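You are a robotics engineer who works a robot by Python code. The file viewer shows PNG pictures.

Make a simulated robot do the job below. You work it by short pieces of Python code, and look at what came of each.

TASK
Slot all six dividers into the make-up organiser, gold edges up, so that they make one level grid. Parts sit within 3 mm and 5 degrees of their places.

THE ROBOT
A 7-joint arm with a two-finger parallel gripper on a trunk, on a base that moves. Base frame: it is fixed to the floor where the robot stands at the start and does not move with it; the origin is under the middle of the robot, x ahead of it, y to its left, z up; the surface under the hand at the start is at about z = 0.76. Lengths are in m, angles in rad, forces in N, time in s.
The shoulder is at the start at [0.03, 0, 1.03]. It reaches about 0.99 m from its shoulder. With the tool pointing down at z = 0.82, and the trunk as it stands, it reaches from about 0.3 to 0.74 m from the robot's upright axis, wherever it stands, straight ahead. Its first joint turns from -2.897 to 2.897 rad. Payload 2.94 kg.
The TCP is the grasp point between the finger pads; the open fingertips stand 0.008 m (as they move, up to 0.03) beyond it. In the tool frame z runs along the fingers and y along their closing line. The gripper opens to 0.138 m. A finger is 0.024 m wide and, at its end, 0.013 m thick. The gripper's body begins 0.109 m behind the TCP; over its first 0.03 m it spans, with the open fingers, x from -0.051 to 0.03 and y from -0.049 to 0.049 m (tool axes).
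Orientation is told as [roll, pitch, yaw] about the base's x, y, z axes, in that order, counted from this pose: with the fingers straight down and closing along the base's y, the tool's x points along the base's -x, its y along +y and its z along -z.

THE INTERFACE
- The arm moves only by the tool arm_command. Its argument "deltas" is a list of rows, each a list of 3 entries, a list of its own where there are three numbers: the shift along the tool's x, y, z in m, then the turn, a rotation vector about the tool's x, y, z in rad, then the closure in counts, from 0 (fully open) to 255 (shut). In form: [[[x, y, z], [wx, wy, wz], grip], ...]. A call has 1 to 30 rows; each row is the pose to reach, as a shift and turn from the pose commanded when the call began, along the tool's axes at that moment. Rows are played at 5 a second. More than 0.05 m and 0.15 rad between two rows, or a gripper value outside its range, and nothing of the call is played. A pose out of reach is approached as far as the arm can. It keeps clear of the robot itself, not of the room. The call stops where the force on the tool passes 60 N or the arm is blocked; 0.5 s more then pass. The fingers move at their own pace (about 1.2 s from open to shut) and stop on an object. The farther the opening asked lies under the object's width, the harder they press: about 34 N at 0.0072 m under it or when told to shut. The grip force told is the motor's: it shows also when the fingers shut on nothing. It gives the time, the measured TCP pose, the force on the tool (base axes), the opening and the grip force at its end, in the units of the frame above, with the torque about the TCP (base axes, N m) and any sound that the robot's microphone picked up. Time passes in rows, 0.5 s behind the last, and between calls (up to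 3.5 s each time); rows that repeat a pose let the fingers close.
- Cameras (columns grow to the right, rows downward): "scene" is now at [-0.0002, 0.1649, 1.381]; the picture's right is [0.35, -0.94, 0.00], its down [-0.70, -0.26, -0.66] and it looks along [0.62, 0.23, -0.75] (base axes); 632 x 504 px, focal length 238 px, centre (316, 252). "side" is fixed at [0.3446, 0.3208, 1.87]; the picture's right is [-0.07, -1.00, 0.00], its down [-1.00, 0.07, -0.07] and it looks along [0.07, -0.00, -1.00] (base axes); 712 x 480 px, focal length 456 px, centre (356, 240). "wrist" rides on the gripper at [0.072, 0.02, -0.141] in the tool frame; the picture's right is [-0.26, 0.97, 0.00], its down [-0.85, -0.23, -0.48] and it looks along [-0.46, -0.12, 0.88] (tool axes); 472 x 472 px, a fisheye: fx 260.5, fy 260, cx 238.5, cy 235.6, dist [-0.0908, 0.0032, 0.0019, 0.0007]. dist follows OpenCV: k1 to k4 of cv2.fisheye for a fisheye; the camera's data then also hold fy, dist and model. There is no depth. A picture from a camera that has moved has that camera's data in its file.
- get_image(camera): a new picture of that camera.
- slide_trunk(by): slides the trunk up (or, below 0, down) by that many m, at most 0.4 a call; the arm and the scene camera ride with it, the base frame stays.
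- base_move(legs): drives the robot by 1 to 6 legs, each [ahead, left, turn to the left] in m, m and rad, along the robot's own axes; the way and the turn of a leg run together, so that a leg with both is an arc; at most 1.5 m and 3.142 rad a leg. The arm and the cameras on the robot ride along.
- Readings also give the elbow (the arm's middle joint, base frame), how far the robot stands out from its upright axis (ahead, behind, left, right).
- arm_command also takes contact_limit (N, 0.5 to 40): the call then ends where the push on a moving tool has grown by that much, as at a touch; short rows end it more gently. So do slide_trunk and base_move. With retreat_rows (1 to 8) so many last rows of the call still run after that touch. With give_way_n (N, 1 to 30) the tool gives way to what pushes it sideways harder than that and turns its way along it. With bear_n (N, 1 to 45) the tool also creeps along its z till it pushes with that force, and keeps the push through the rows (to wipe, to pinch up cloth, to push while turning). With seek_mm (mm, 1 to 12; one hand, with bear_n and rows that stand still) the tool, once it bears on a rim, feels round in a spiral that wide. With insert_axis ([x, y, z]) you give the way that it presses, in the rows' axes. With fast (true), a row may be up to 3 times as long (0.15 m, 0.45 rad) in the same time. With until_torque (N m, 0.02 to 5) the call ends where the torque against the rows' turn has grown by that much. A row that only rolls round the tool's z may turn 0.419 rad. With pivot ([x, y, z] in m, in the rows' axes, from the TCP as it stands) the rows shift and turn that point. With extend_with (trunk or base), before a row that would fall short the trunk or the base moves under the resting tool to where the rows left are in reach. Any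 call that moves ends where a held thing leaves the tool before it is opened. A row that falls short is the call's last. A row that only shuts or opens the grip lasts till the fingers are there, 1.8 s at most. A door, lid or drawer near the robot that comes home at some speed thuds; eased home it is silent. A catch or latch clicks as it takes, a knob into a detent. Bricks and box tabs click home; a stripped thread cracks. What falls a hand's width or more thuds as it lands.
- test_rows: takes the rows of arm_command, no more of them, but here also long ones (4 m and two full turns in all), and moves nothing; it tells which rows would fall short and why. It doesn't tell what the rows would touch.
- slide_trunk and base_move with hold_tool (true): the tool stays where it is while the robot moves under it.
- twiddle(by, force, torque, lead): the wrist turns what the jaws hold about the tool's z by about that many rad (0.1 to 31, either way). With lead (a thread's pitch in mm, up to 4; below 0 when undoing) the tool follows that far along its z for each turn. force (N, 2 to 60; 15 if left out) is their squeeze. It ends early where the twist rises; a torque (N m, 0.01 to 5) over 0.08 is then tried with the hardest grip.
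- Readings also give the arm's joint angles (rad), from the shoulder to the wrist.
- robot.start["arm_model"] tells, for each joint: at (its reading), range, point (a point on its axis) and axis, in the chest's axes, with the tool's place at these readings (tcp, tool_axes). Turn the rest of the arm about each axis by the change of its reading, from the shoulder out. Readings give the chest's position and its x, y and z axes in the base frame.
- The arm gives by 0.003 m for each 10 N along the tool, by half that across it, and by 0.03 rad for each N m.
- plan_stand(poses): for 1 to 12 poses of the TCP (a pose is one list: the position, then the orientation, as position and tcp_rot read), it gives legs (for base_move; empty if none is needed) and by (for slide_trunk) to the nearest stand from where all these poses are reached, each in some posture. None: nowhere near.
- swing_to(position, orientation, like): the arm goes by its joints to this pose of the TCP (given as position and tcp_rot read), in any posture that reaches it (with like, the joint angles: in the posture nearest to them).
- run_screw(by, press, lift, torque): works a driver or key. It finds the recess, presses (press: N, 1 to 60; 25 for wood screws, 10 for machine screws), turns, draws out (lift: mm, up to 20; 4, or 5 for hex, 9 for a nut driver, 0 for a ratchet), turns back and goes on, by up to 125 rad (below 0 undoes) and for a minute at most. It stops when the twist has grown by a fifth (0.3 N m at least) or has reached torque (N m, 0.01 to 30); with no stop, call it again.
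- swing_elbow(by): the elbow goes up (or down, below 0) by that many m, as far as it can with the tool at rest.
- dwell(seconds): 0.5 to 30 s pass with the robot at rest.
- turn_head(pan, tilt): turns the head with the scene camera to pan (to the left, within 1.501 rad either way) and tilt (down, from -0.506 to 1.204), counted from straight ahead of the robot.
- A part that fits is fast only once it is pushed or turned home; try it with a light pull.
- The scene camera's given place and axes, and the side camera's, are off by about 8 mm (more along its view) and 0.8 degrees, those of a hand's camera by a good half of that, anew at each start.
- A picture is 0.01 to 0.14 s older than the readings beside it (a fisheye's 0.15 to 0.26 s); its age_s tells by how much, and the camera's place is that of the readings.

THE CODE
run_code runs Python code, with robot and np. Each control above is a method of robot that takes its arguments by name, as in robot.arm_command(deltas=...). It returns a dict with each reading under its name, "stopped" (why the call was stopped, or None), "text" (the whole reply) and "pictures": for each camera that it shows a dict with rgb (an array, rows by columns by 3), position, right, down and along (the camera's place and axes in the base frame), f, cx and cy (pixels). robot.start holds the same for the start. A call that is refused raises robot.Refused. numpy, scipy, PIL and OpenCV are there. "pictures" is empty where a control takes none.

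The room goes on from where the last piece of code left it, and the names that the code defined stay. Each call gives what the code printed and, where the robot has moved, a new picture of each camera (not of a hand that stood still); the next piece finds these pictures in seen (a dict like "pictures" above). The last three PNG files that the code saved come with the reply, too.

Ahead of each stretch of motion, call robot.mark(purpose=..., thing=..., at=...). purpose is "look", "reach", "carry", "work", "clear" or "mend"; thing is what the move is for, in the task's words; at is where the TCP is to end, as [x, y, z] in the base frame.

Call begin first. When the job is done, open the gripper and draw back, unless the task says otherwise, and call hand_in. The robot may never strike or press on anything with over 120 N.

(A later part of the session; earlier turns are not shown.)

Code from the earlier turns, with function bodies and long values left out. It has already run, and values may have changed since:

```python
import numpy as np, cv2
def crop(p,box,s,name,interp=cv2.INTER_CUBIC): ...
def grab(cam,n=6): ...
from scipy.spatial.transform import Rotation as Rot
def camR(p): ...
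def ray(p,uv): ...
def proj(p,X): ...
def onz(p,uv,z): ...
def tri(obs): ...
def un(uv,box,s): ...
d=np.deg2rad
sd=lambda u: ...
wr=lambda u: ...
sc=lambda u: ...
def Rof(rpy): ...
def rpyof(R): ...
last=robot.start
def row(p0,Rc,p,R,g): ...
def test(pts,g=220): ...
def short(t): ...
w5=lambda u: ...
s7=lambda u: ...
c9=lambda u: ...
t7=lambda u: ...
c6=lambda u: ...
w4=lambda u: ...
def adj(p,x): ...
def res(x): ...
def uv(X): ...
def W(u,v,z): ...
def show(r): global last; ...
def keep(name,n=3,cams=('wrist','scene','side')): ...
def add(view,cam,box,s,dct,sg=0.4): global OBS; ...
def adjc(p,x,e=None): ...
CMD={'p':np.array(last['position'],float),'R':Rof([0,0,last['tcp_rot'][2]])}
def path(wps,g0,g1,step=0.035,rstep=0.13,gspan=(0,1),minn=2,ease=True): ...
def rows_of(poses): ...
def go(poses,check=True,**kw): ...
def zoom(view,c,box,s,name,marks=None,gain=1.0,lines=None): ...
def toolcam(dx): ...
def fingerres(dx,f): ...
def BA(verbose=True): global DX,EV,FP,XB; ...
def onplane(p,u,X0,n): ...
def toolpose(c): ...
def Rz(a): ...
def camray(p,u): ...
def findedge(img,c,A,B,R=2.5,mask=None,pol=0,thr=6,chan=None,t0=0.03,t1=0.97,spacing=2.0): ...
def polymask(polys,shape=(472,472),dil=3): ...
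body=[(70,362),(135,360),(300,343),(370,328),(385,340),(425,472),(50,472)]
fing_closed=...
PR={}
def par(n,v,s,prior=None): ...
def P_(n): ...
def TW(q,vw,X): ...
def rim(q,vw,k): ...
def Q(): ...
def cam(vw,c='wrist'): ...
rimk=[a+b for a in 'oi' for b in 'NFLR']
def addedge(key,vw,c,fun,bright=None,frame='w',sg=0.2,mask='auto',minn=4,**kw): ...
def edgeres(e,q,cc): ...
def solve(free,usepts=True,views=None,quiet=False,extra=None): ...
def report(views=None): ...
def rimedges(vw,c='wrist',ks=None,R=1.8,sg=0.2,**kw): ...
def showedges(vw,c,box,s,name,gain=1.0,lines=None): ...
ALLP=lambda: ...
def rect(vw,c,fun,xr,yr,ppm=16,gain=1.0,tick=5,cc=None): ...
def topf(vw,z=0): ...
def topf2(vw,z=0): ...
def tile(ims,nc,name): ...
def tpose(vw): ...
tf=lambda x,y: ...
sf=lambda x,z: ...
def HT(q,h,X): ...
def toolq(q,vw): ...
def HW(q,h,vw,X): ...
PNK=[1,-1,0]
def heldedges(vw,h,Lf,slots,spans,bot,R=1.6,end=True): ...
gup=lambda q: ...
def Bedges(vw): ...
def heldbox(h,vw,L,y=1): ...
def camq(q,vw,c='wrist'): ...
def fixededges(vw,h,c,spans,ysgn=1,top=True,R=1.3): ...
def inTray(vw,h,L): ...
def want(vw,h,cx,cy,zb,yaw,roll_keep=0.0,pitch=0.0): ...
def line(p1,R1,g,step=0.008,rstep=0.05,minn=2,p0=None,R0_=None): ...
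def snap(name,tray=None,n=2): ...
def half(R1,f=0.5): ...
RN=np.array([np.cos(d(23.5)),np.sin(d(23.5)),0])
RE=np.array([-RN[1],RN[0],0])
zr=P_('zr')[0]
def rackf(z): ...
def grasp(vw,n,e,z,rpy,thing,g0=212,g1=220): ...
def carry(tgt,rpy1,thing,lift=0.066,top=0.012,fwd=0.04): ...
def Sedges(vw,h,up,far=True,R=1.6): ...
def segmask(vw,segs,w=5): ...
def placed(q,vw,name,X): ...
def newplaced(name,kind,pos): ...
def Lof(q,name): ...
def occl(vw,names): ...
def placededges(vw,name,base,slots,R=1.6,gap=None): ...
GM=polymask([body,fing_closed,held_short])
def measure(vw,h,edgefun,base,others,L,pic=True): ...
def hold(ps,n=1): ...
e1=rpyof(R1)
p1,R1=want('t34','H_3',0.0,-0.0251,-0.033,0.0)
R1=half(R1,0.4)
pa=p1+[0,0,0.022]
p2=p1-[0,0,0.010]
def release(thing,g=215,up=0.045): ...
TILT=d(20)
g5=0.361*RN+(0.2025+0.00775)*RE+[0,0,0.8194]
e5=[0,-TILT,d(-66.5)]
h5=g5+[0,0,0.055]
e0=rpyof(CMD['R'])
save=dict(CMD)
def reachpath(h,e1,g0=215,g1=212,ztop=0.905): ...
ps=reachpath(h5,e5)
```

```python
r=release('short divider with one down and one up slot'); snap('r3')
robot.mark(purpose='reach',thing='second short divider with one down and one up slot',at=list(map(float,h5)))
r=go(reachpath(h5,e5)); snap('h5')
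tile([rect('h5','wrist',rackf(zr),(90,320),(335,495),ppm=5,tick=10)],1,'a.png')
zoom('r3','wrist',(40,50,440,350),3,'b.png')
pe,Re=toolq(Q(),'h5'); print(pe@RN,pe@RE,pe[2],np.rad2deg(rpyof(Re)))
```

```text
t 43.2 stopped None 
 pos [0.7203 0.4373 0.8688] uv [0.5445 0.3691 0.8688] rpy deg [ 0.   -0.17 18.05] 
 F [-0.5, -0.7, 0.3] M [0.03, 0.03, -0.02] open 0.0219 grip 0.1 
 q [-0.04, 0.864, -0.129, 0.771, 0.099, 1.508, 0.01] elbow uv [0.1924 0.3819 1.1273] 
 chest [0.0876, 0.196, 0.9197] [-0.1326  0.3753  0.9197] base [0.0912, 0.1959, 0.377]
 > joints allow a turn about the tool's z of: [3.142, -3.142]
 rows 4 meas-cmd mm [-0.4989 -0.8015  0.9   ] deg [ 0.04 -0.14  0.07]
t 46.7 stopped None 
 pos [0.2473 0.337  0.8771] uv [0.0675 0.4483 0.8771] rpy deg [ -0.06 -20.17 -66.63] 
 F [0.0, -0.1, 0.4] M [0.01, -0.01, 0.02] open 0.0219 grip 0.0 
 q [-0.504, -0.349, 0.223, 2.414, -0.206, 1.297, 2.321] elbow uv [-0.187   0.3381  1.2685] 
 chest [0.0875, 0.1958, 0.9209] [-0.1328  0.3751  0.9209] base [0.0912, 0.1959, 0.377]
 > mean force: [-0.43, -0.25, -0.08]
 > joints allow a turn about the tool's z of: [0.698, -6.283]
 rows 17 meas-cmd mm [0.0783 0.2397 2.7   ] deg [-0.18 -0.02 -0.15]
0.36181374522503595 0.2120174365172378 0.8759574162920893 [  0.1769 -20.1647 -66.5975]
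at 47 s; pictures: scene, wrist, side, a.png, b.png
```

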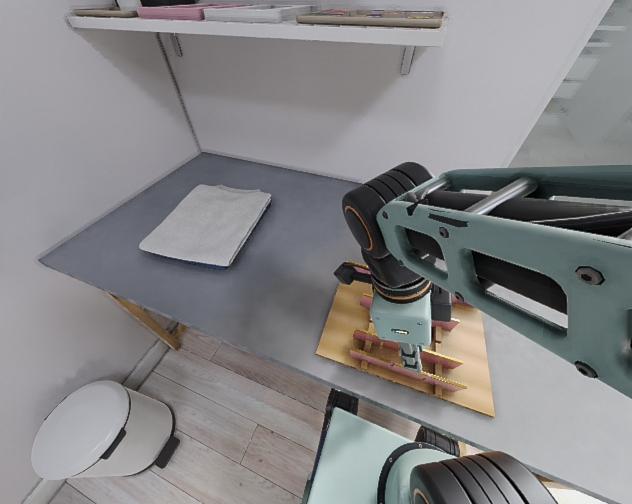

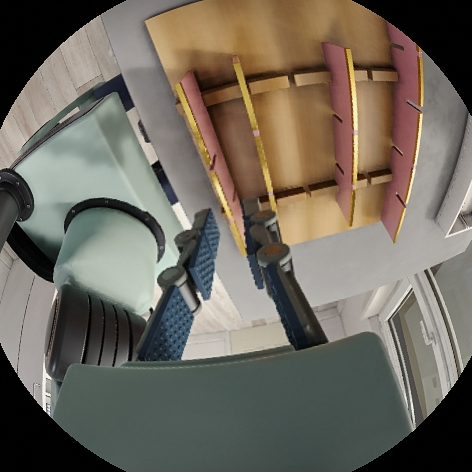

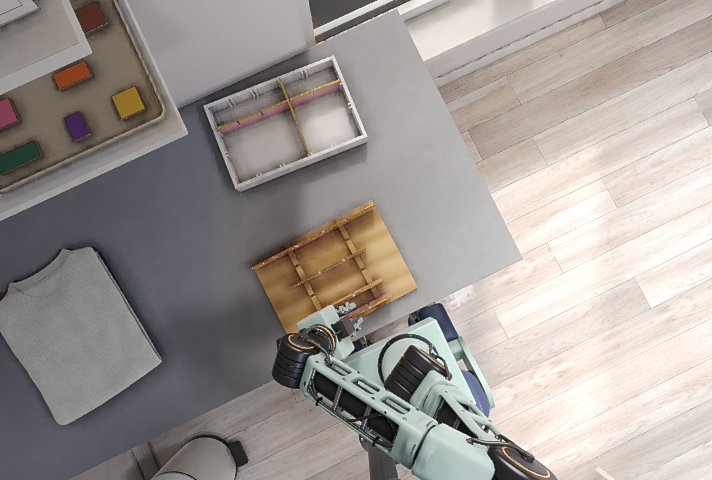

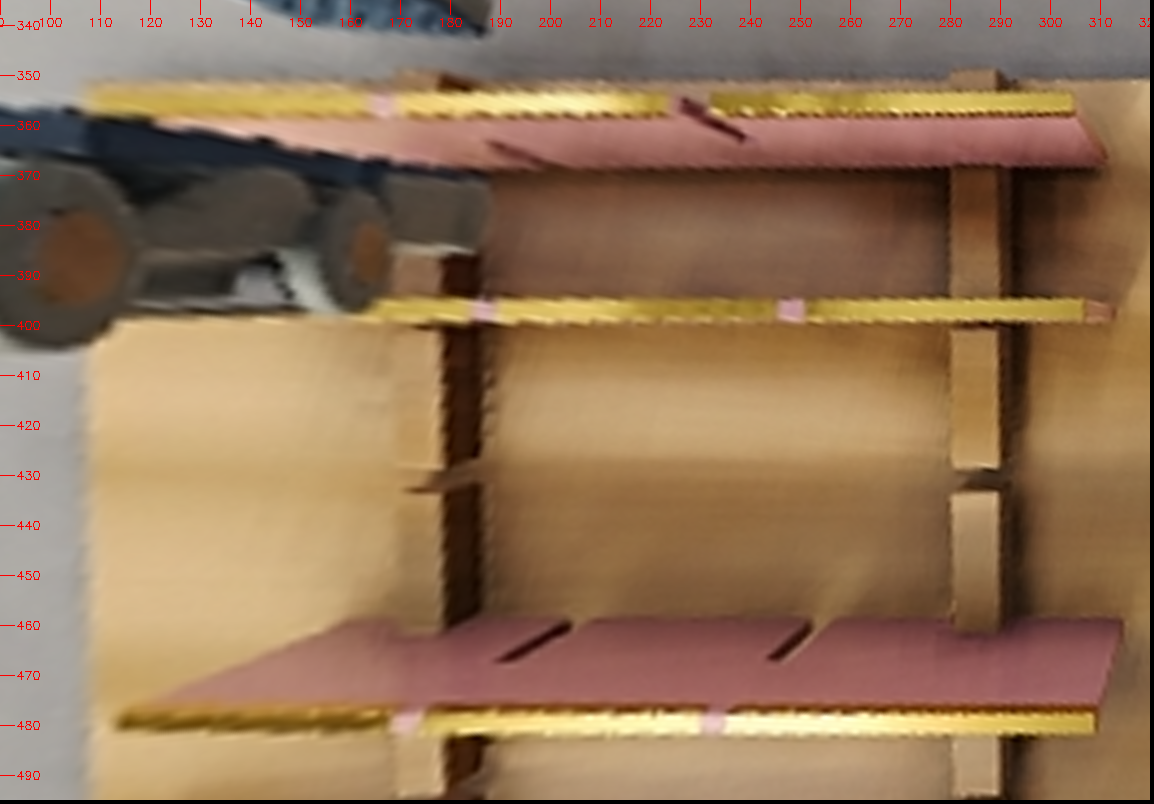

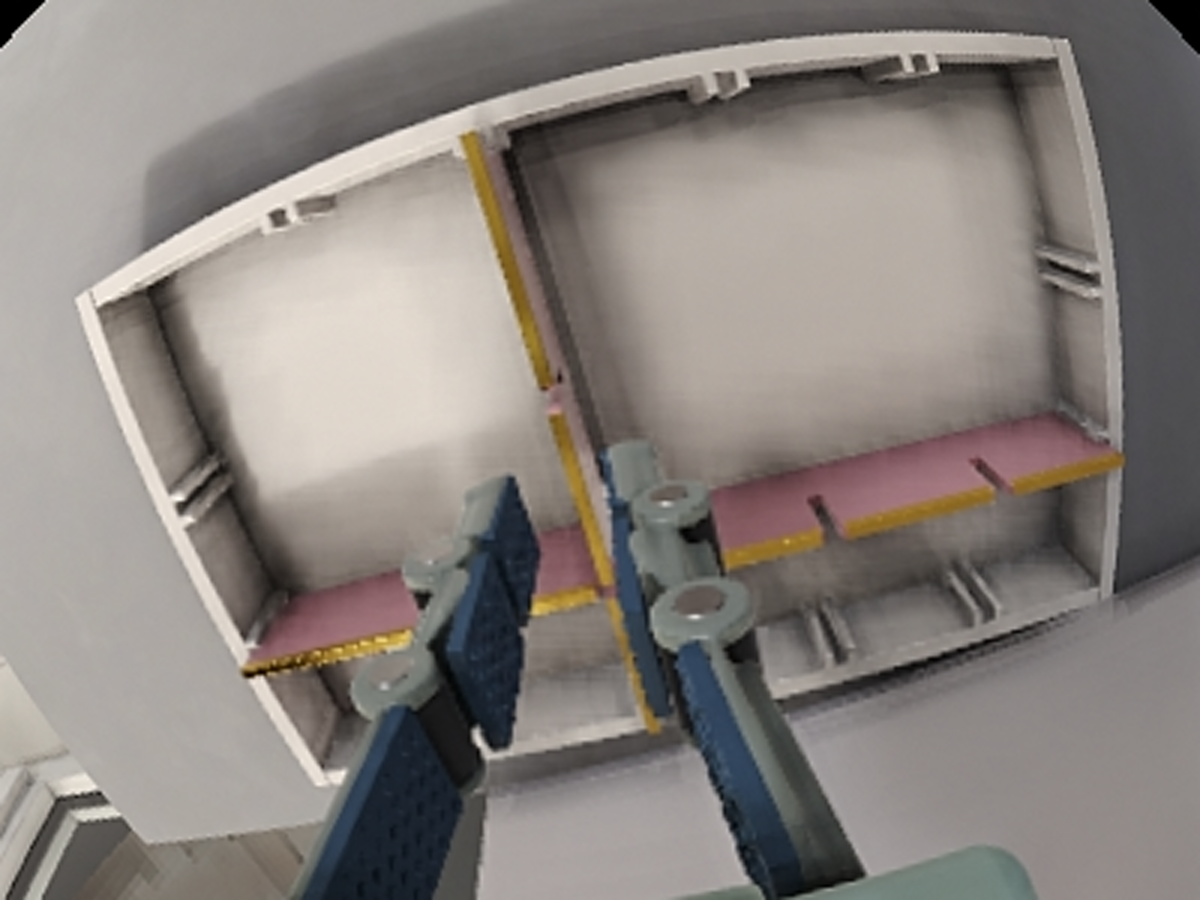

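```python
r=grasp('h5',0.3603,0.206+0.0075,0.8185,e5,'second short divider with one down and one up slot',g1=213)
snap('g5'); pe,Re=toolq(Q(),'g5'); print(pe@RN,pe@RE,pe[2],np.rad2deg(rpyof(Re)))
zoom('g5','wrist',(100,30,420,380),3.2,'a.png',None,1.1)
tile([rect('g5','wrist',rackf(zr),(90,320),(335,495),ppm=5,tick=10)],1,'b.png')
```

```text
shift [ -1.9794   0.756  -57.4574] [ -0.1236 -19.8845 -66.4322]
t 48.8 stopped None 
 pos [0.246  0.3364 0.8195] uv [0.0661 0.4482 0.8195] rpy deg [ -0.17 -20.05 -66.52] 
 F [-0.1, -0.6, 0.2] M [-0.06, 0.02, 0.0] open 0.0038 grip 31.7 
 q [-0.492, -0.246, 0.264, 2.525, -0.227, 1.098, 2.403] elbow uv [-0.1563  0.3591  1.278 ] 
 chest [0.0875, 0.1958, 0.9209] [-0.1328  0.3751  0.9209] base [0.0912, 0.1959, 0.377]
 > mean force: [0.52, 0.0, -0.19]
 > joints allow a turn about the tool's z of: [0.524, -6.283]
 rows 6 meas-cmd mm [ 0.7577 -1.1163  2.5574] deg [-0.17 -0.03 -0.1 ]
0.3604739484999609 0.21185438279650967 0.8185495717389559 [  0.1525 -20.1569 -66.5482]
at 49 s; pictures: scene, wrist, side, a.png, b.png
```

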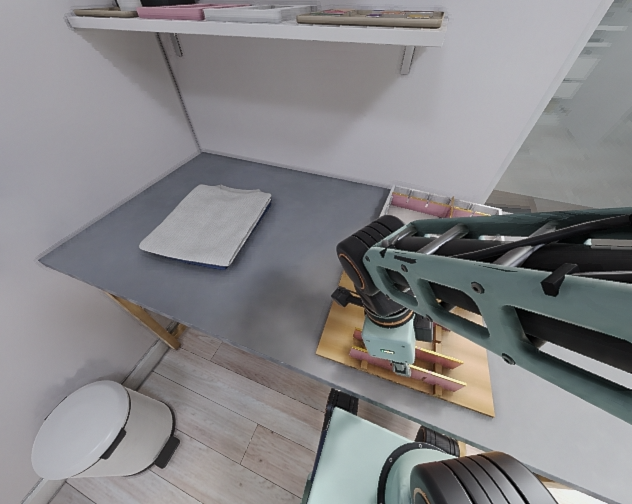

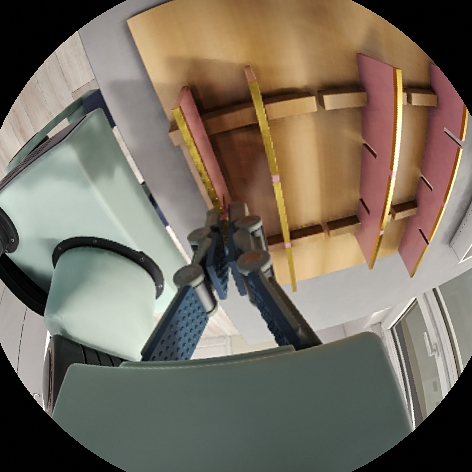

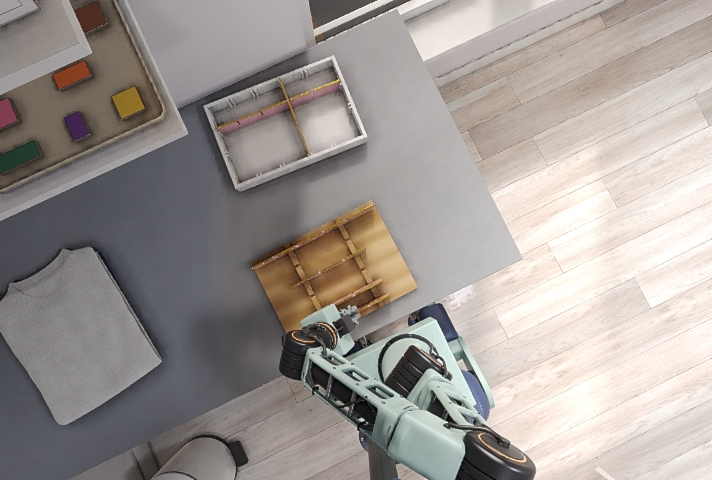

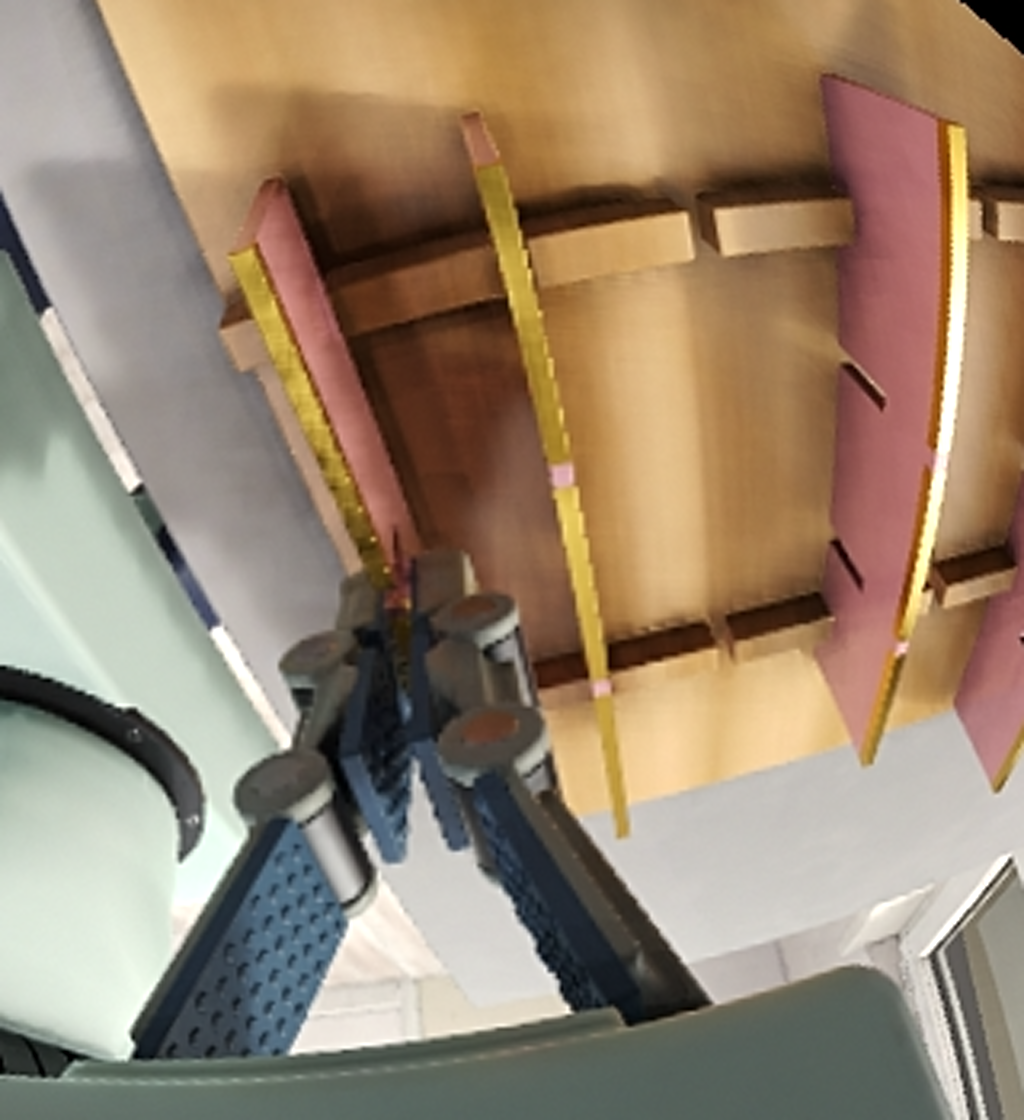

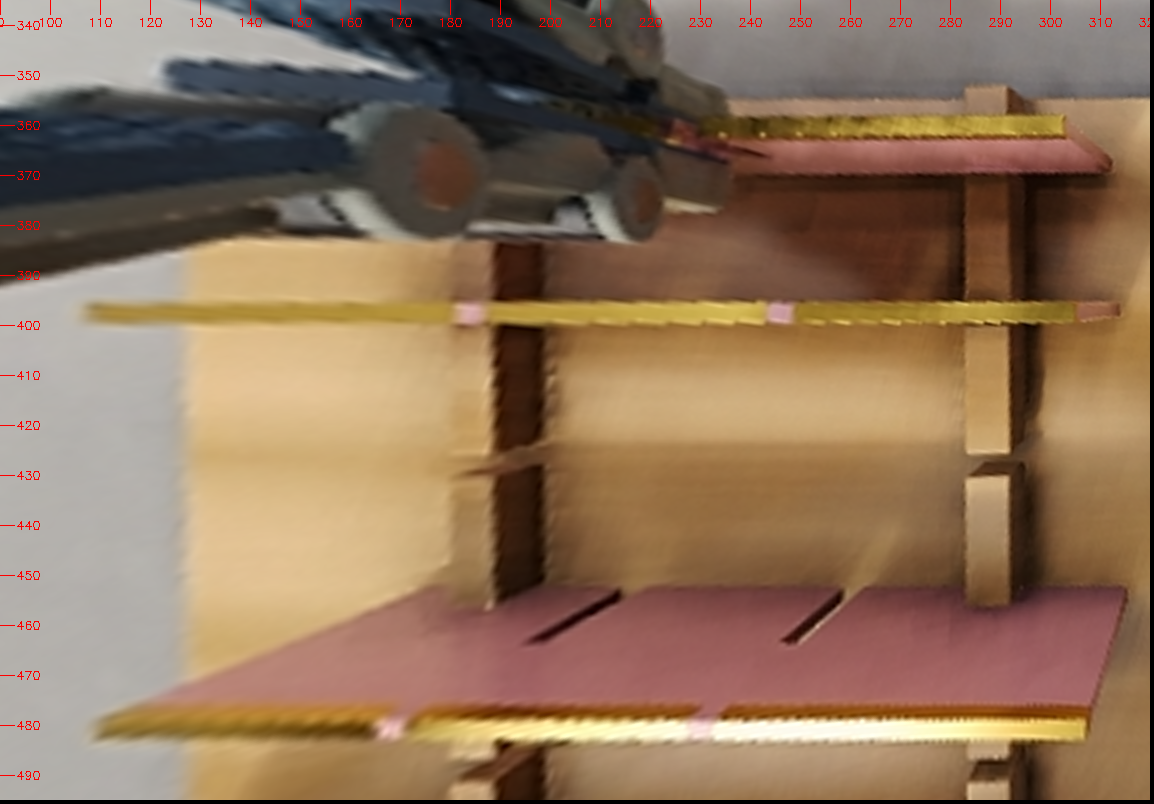

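```python
pe,Re=toolq(Q(),'g5'); cen=0.3603*RN+0.2035*RE+[0,0,0.8158]; Rd=Rof([0,0,d(-66.5)])
t5=Re.T@(cen-pe); r5=Rot.from_matrix(Re.T@Rd).as_rotvec(); print(t5*1000,r5)
par('H_5',[t5[0],-0.0002,t5[2],0.004,r5[1],-0.003],[.001,.0005,.0005,.008,.002,.004])
def S5edges(vw,R=1.6):
    heldedges(vw,'H_5',lambda q:q['Ls'][0],[],[(0.034,0.064),(0.065,0.096)],[(0.045,0.094)],R=R,end=False)
    addedge(f'{vw}.he',vw,'wrist',lambda q:HT(q,'H_5',[(q['Ls'][0],-0.001,0),(q['Ls'][0],0.001,0)]),bright=(-1,0,0),frame='t',mask=None,chan=[-.4,1.4,-1],R=R,t0=0,t1=1,spacing=0.8,minn=2,sg=0.35)
    addedge(f'{vw}.heb',vw,'wrist',lambda q:HT(q,'H_5',[(q['Ls'][0],-0.001,q['Dd'][2]),(q['Ls'][0],0.001,q['Dd'][2])]),bright=(-1,0,0),frame='t',mask=None,chan=PNK,thr=2,R=R,t0=0,t1=1,spacing=0.8,minn=2,sg=0.4)
T=P_('T0'); TU=Rz(T[3])[:,0]; TV=Rz(T[3])[:,1]
Rt=Rof([0,-r5[1],T[3]]); tgt=T[:3]+0.105*TV+[0,0,0.070]-Rt@t5; print(tgt,uv(tgt))
_go=go
def go(ps,**kw): return ps
_mark=robot.mark
def carrypath(tgt,rpy1,lift=0.066,top=0.012,fwd=0.04):
    p0=CMD['p'].copy(); e0=rpyof(CMD['R']); e1=np.array(rpy1,float); dirv=(tgt-p0)*[1,1,0]; dirv/=np.linalg.norm(dirv); zt=max(p0[2]+lift+0.012,tgt[2]+top)
    a=p0+fwd*dirv; a[2]=zt; b=tgt-0.04*dirv; b[2]=tgt[2]+top*0.8
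    return hold(path([(p0+[0,0,0.03],e0),(p0+[0,0,lift],e0),(a,e0+0.06*(e1-e0)),(b,e0+0.95*(e1-e0)),(tgt,e1)],255,255,step=0.032,rstep=0.135),2)
go=_go
ps=carrypath(tgt,[0,-r5[1],T[3]],lift=0.064,top=0.008)
for p,R,g in ps:
    w=uv(p-0.272*R[:,2]); print(uv(p),w,round(float(np.linalg.norm([max(0,0.442-w[0]),max(0,0.532-w[1]),max(0,1.199-w[2])])),3))
print(robot.test_rows(deltas=rows_of(ps))['text'])
```

```text
[-6.8954 -0.1815  5.4596] [ 0.0025  0.3518 -0.0004]
[0.6727 0.5593 0.8775] [0.5447 0.5    0.8775]
[0.0658 0.4495 0.8275] [0.0629 0.542  1.0833] 0.396
[0.0658 0.4495 0.8502] [0.0629 0.542  1.1059] 0.39
[0.0658 0.4495 0.8803] [0.0629 0.542  1.1361] 0.384
[0.0921 0.4523 0.8917] [0.0839 0.5445 1.1475] 0.362
[0.122  0.4554 0.8929] [0.1069 0.5468 1.1487] 0.339
[0.1521 0.4586 0.8928] [0.129  0.5484 1.1486] 0.317
[0.1821 0.4618 0.8927] [0.1504 0.549  1.1483] 0.296
[0.2121 0.4649 0.8924] [0.1715 0.5485 1.148 ] 0.275
[0.2421 0.4681 0.892 ] [0.1926 0.5468 1.1476] 0.255
[0.2721 0.4713 0.8915] [0.2141 0.544  1.1471] 0.234
[0.3022 0.4744 0.891 ] [0.2363 0.5402 1.1465] 0.212
[0.3322 0.4776 0.8903] [0.2592 0.5356 1.1458] 0.19
[0.3622 0.4808 0.8895] [0.2832 0.5305 1.145 ] 0.168
[0.3922 0.4839 0.8886] [0.3084 0.5251 1.144 ] 0.145
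[0.4222 0.4871 0.8875] [0.3346 0.5197 1.143 ] 0.122
[0.4522 0.4903 0.8863] [0.3619 0.5148 1.1418] 0.1
[0.4822 0.4934 0.885 ] [0.3902 0.5105 1.1404] 0.081
[0.5122 0.4966 0.8833] [0.4191 0.5072 1.1387] 0.069
[0.5344 0.4989 0.8795] [0.4409 0.5058 1.1348] 0.069
[0.5447 0.5    0.8775] [0.4511 0.5052 1.1329] 0.071
[0.5447 0.5    0.8775] [0.4511 0.5052 1.1329] 0.071
[0.5447 0.5    0.8775] [0.4511 0.5052 1.1329] 0.071
every row is in reach
at 49 s; pictures: scene, wrist, side
```

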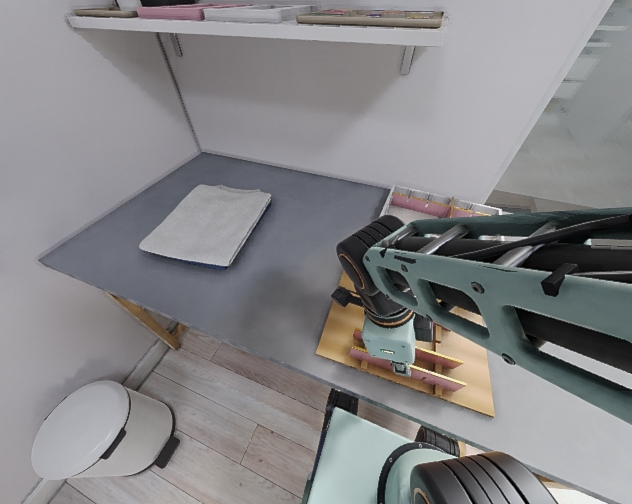

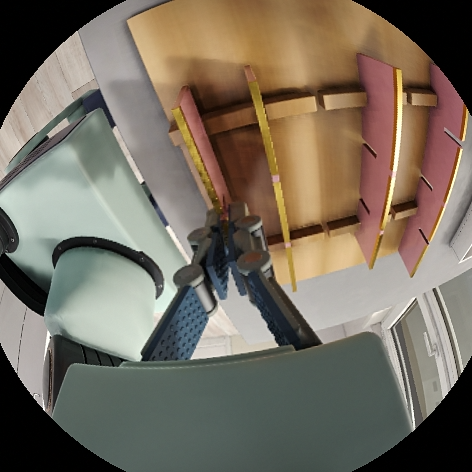

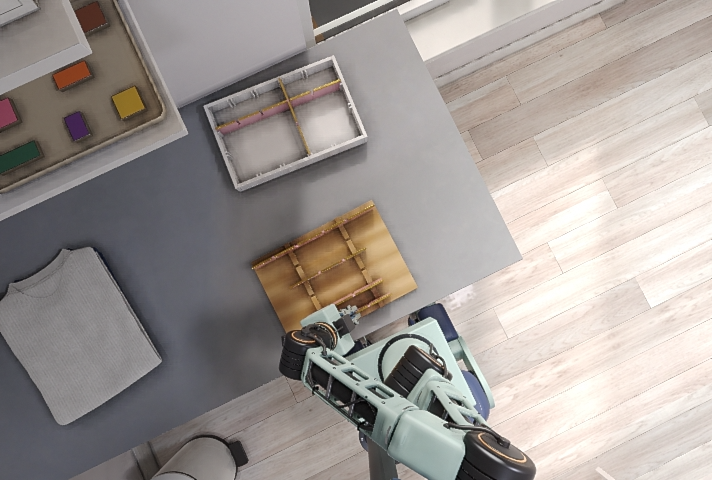

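```python
robot.mark(purpose='carry',thing='second short divider with one down and one up slot',at=list(map(float,tgt)))
r=go(ps); snap('t51'); vw='t51'
newplaced('P3','short',-0.025); PR['P3'][0][2]=PR['P3'][1][2]=0.0123
zoom(vw,'wrist',(0,0,472,380),2.6,'a.png',None,1.0,[tuple(rim(Q(),vw,k)) for k in rimk])
zoom(vw,'side',(170,30,378,198),5,'b.png')
```

```text
t 53.3 stopped None 
 pos [0.6714 0.5578 0.8789] uv [0.5429 0.4991 0.8789] rpy deg [  0.11 -20.17  18.22] 
 F [-0.5, -0.3, 0.0] M [-0.02, 0.03, 0.03] open 0.0038 grip 31.4 
 q [-0.164, 0.569, 0.098, 1.307, -0.188, 0.937, 0.38] elbow uv [0.1175 0.4169 1.206 ] 
 chest [0.0874, 0.1958, 0.921] [-0.1329  0.3751  0.921 ] base [0.0912, 0.1959, 0.377]
 > mean force: [0.39, -0.13, -1.04]
 > joints allow a turn about the tool's z of: [3.142, -3.84]
 rows 22 meas-cmd mm [-1.2953 -1.5016  1.3586] deg [0.11 0.02 0.01]
at 53 s; pictures: scene, wrist, side, a.png, b.png
```

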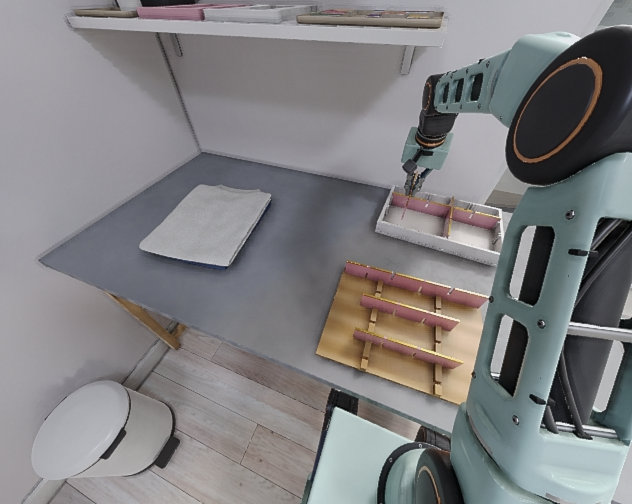

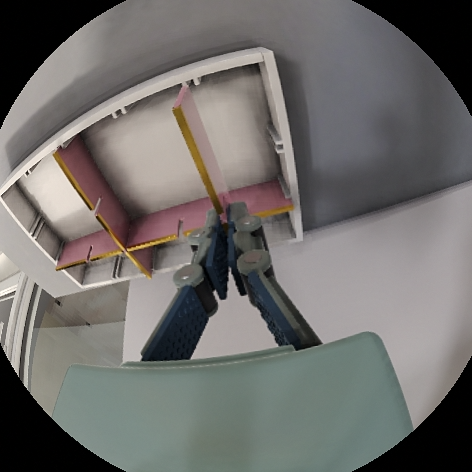

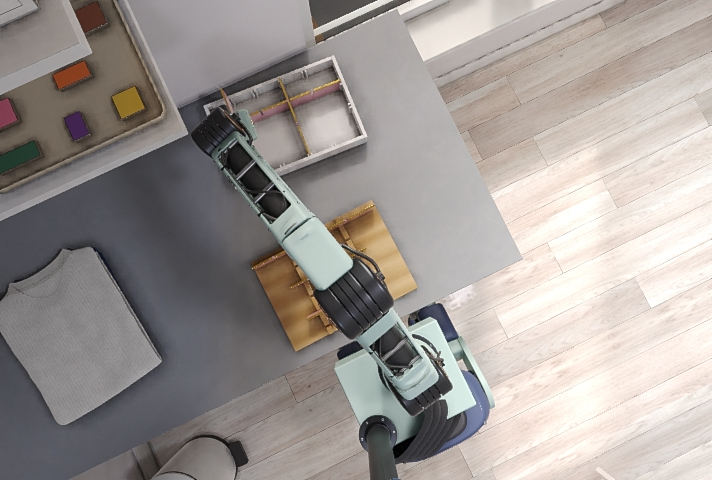

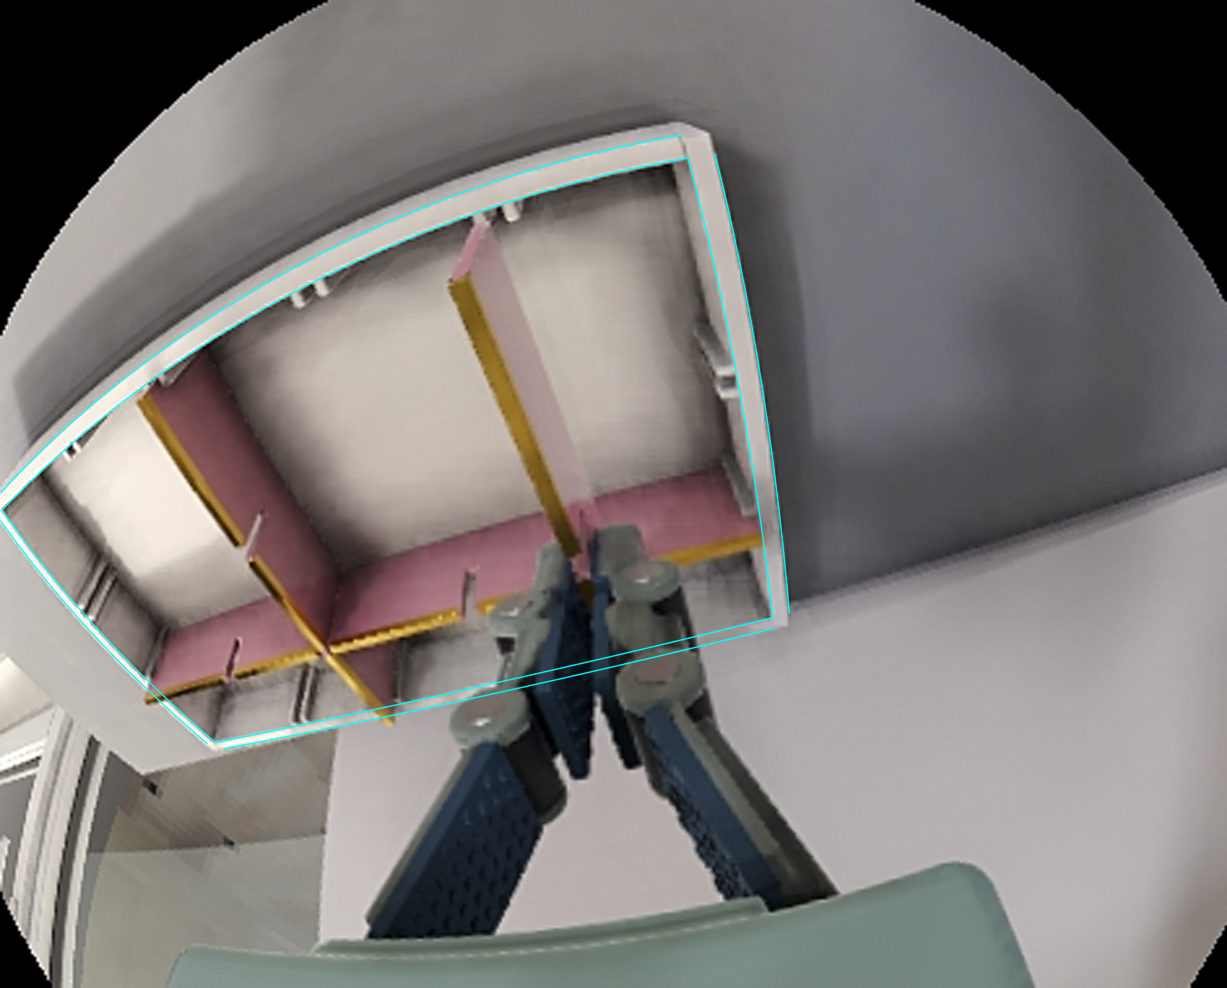

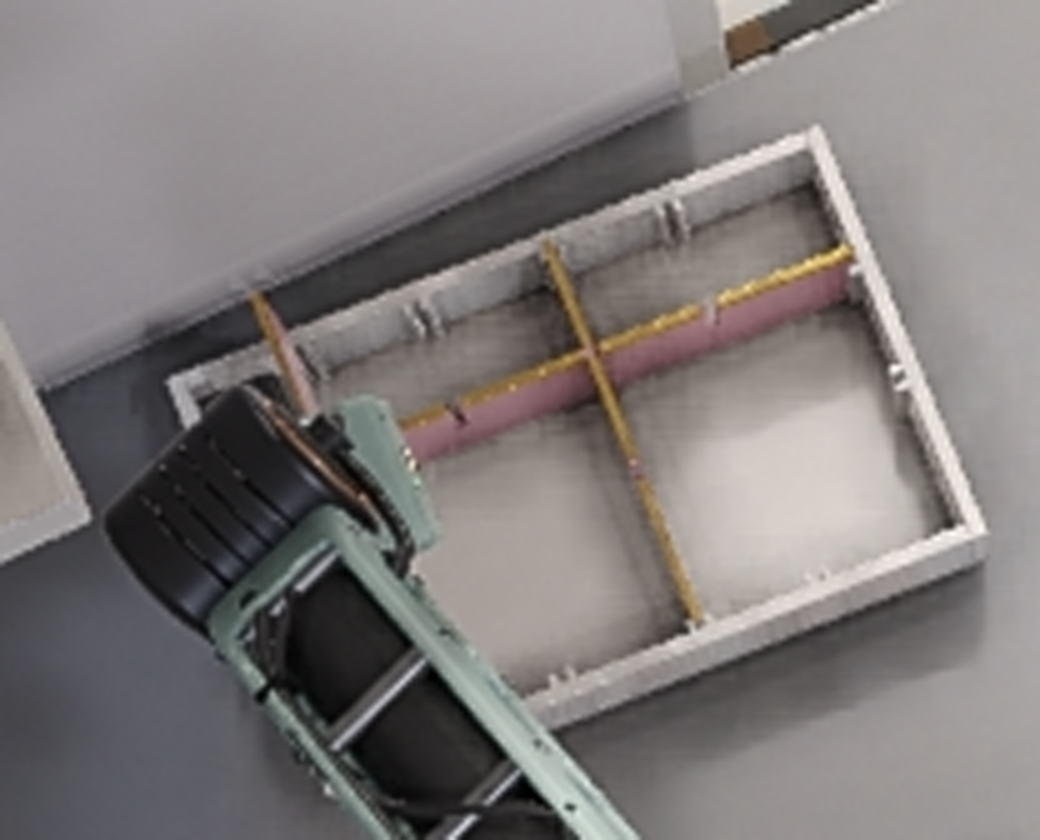

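```python
held5=[(170,106),(183,82),(191,82),(235,200),(212,210)]
GM5=polymask([body,fing_closed,held5],dil=2)
X=measure(vw,'H_5',S5edges,GM5,['PB','P3'],P_('Ls')[0]); report([vw])
q=Q(); th=q['Dd'][1]; L=q['Ls'][0]
showedges(vw,'wrist',(0,35,320,300),3.6,'a.png')
zoom(vw,'side',(205,75,250,120),20,'b.png',None,1.1,[tuple(HW(q,'H_5',vw,[(0,y,0),(-L,y,0)])) for y in(-th,th)]+[tuple(HW(q,'H_5',vw,[(-L,-th,0),(-L,th,0)])),tuple(HW(q,'H_5',vw,[(-L,-th,0),(-L,-th,0.05)])),tuple(HW(q,'H_5',vw,[(0,-th,0.05),(-L,-th,0.05)]))])
tile([rect(vw,'wrist',topf2(vw),(y-13,y+13),(-112,-86),ppm=16,gain=1.1) for y in (45,105)]+[rect(vw,'wrist',topf(vw),(-35,-9),(146,172),gain=1.1)],3,'c.png')
```

```text
cost 36.65792065647511 738
e_t51 [-0.33 -0.22 -0.09  1.72  0.23  1.44] +- [0.15 0.21 0.24 0.79 0.79 0.57]
H_5 [ -6.77  -0.07   5.7    5.13 350.04  -1.53] +- [0.09 0.13 0.46 2.13 1.87 1.28]
cost 35.7320844413243 735
[[-101.87  104.6    20.52]
 [  97.15  105.08   20.77]
 [-101.93  104.58   70.48]
 [  97.09  105.06   70.74]]
t51.wr.oN n141 0.08/0.26; t51.wr.oF n31 0.03/0.43; t51.wr.oL n85 -0.13/0.21; t51.wr.oR n45 -0.06/0.11; t51.wr.iN n124 0.02/0.14; t51.wr.iF n39 0.23/0.41; t51.wr.iL n72 0.09/0.27; t51.wr.iR n46 -0.01/0.04; t51.hl0 n22 0.01/0.08; t51.hr0 n22 -0.04/0.14; t51.hl1 n27 0.01/0.07; t51.hr1 n27 -0.06/0.13; t51.hb0 n32 0.02/0.18; t51.he n6 -0.06/0.08; t51.heb n4 0.63/0.11
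at 53 s; pictures: a.png, b.png, c.png
```

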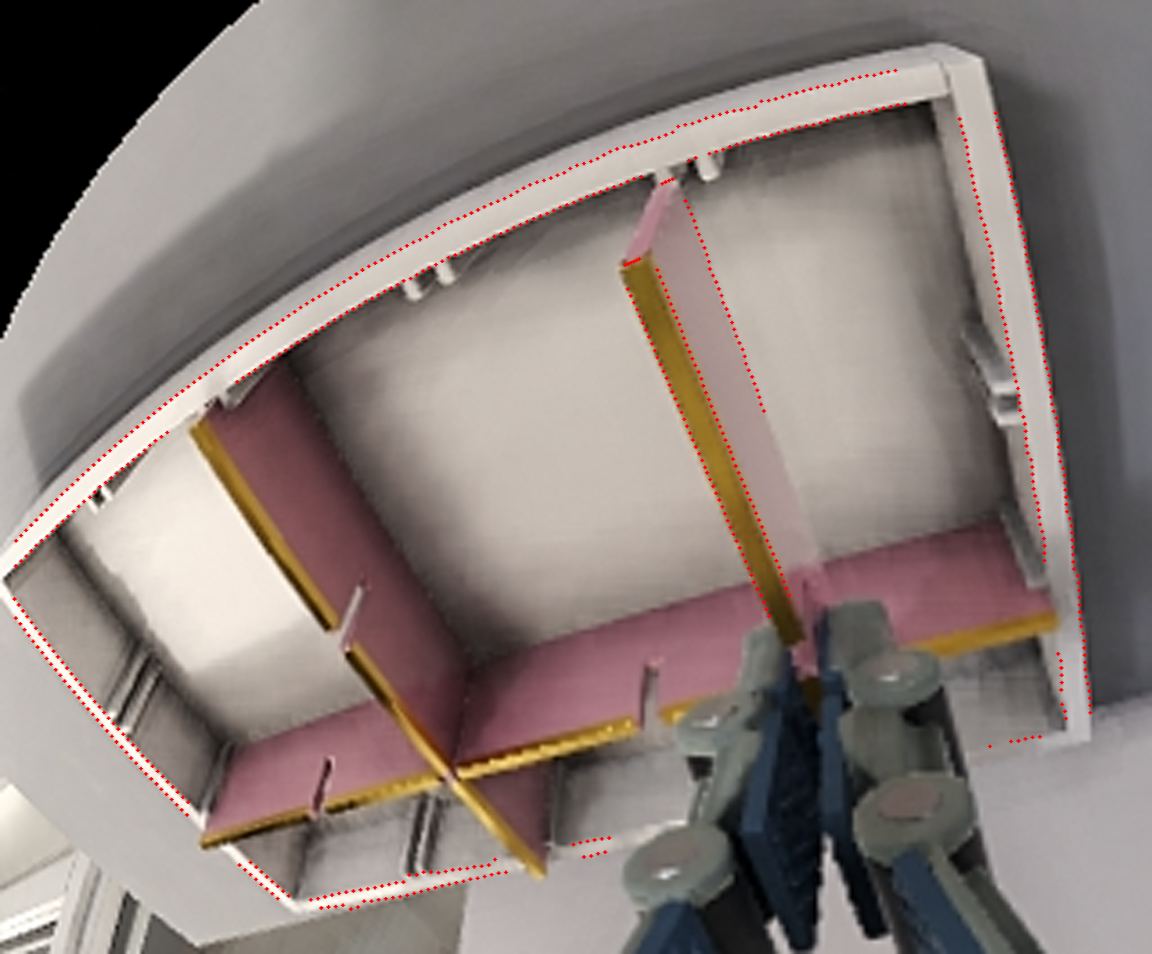

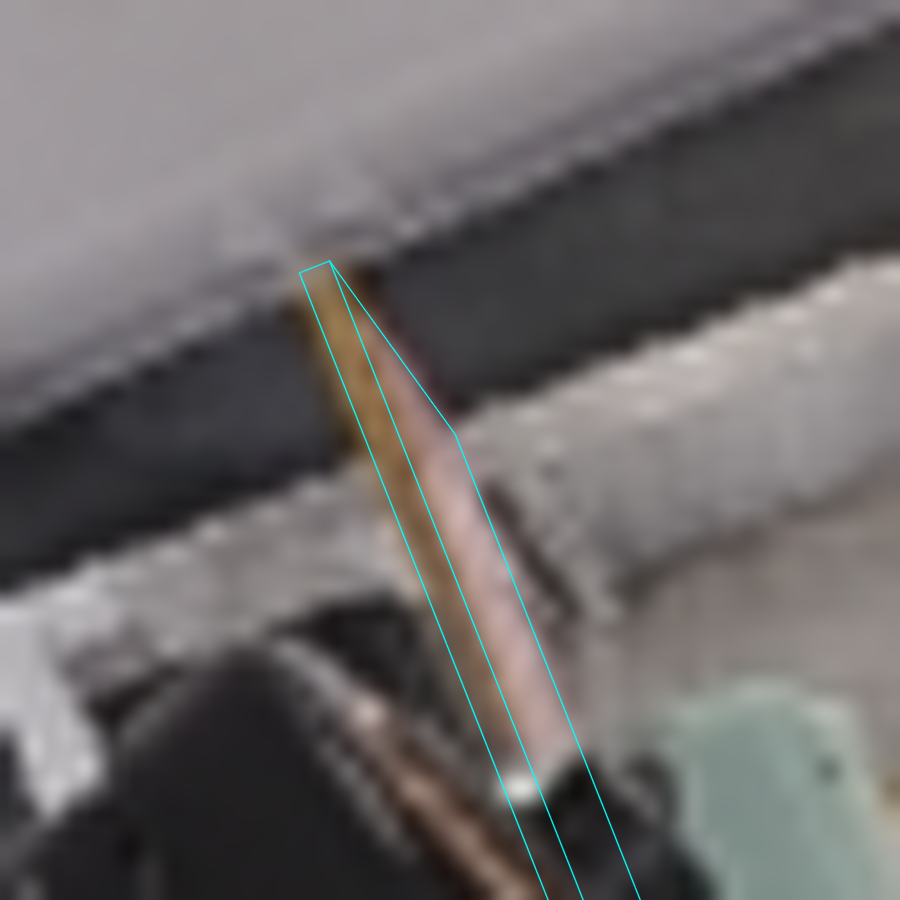

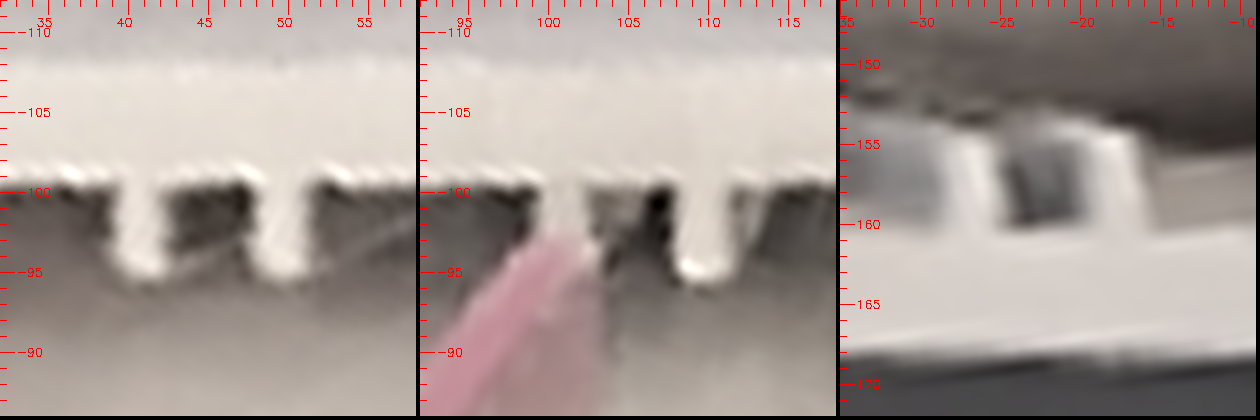

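```python
p1,R1=want('t51','H_5',0.0,0.1051,0.017,0.0); R1=half(R1,0.4); p2=p1-[0,0,0.014]
robot.mark(purpose='carry',thing='second short divider with one down and one up slot',at=list(map(float,p2-[0,0,0.04])))
r=go(hold(line(p1,R1,255,minn=1)+line(p2,R1,255,step=0.0035,p0=p1,R0_=R1),2),contact_limit=4.0); snap('t52')
X=measure('t52','H_5',S5edges,GM5,['PB','P3'],P_('Ls')[0]); report(['t52'])
vw='t52'; tile([rect(vw,'wrist',topf2(vw),(y-13,y+13),(-112,-86),ppm=20,gain=1.1) for y in (105,)],1,'c.png')
```

```text
t 55.1 stopped None 
 pos [0.6763 0.5598 0.8617] uv [0.5482 0.4992 0.8617] rpy deg [  0.11 -20.17  18.22] 
 F [0.7, -0.9, -1.1] M [-0.01, -0.03, -0.01] open 0.0038 grip 30.9 
 q [-0.168, 0.595, 0.094, 1.311, -0.192, 0.908, 0.386] elbow uv [0.1237 0.4156 1.2003] 
 chest [0.0875, 0.1958, 0.921] [-0.1328  0.3751  0.921 ] base [0.0912, 0.1959, 0.377]
 > mean force: [0.1, -0.22, -0.67]
 > joints allow a turn about the tool's z of: [3.316, -3.84]
 rows 8 meas-cmd mm [ 1.3945 -0.5527  1.791 ] deg [ 0.13 -0.    0.06]
cost 38.705116974501195 745
e_t52 [-0.99  0.17  0.72  3.08 -1.31  0.04] +- [0.13 0.19 0.24 0.75 0.8  0.56]
H_5 [ -6.73   0.03   5.64   8.27 350.16  -2.65] +- [0.09 0.13 0.46 2.15 1.87 1.3 ]
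cost 36.46416914049832 744
[[-97.3  105.58   3.67]
 [101.72 105.96   4.26]
 [-97.45 105.77  53.63]
 [101.57 106.15  54.22]]
t52.wr.oN n142 0.12/0.27; t52.wr.oF n32 0.05/0.17; t52.wr.oL n90 -0.05/0.19; t52.wr.oR n39 -0.05/0.12; t52.wr.iN n130 0.06/0.13; t52.wr.iF n41 0.12/0.37; t52.wr.iL n76 0.11/0.30; t52.wr.iR n41 -0.00/0.09; t52.hl0 n22 -0.01/0.08; t52.hr0 n22 0.03/0.13; t52.hl1 n28 0.00/0.06; t52.hr1 n27 -0.02/0.14; t52.hb0 n32 -0.04/0.19; t52.he n6 -0.05/0.07; t52.heb n4 0.67/0.07
at 55 s; pictures: scene, wrist, side, c.png
```

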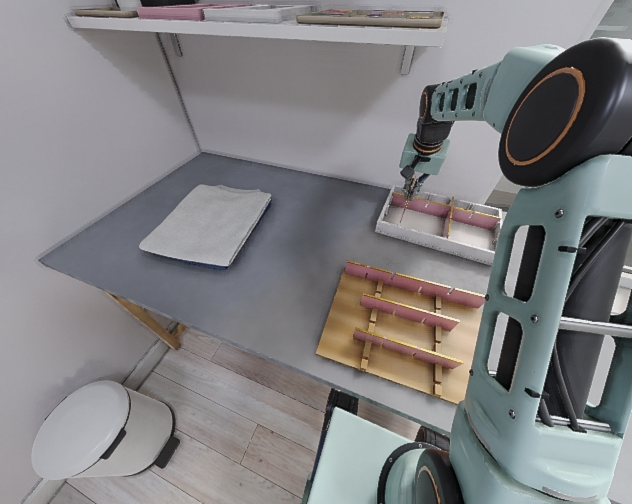

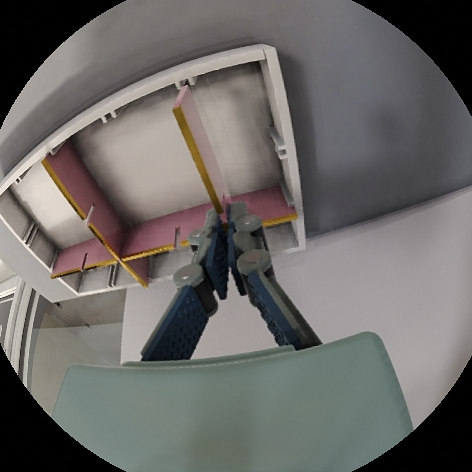

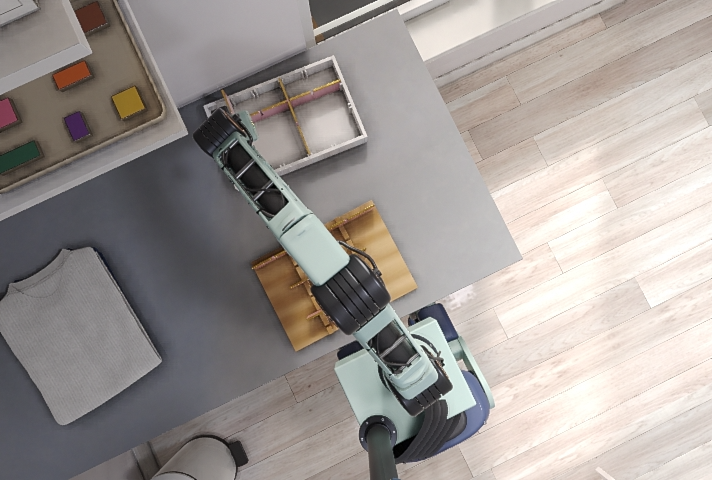

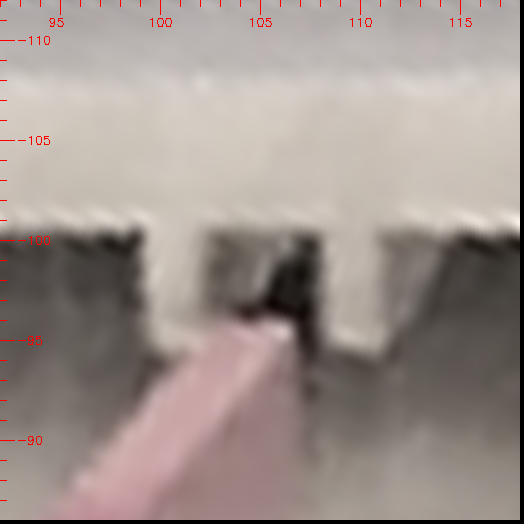

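```python
p1,R1=want('t52','H_5',0.0001,0.1052,0.0025,0.0); R1=half(R1,0.0); print((p1-CMD['p'])*1000)
r=go(hold(line(p1,R1,255,minn=1),2),contact_limit=4.0); snap('t53')
X=measure('t53','H_5',S5edges,GM5,['PB','P3'],P_('Ls')[0])
```

```text
[-1.6167 -1.3255 -1.4386]
t 56.2 stopped None 
 pos [0.6736 0.5578 0.8614] uv [0.545  0.4983 0.8614] rpy deg [  0.11 -20.17  18.22] 
 F [-0.4, 0.7, -0.8] M [0.02, 0.02, -0.02] open 0.0038 grip 31.7 
 q [-0.166, 0.588, 0.094, 1.328, -0.192, 0.897, 0.386] elbow uv [0.1226 0.4163 1.2019] 
 chest [0.0874, 0.1958, 0.921] [-0.1329  0.3751  0.921 ] base [0.0912, 0.1959, 0.377]
 > mean force: [0.16, -0.07, -0.55]
 > joints allow a turn about the tool's z of: [3.316, -3.84]
 rows 3 meas-cmd mm [ 0.3112 -1.2272  2.9296] deg [ 0.13 -0.    0.06]
cost 37.34191969469166 738
e_t53 [-0.66 -0.14  0.08  2.   -1.38 -0.28] +- [0.13 0.18 0.23 0.68 0.79 0.57]
H_5 [ -6.4    0.02   5.66   6.29 350.14  -2.95] +- [0.1  0.13 0.46 2.22 1.93 1.31]
cost 36.70550514439464 734
[[-99.74 104.57   2.83]
 [ 99.28 105.25   3.19]
 [-99.83 104.6   52.8 ]
 [ 99.19 105.28  53.16]]
at 56 s; pictures: scene, wrist, side
```

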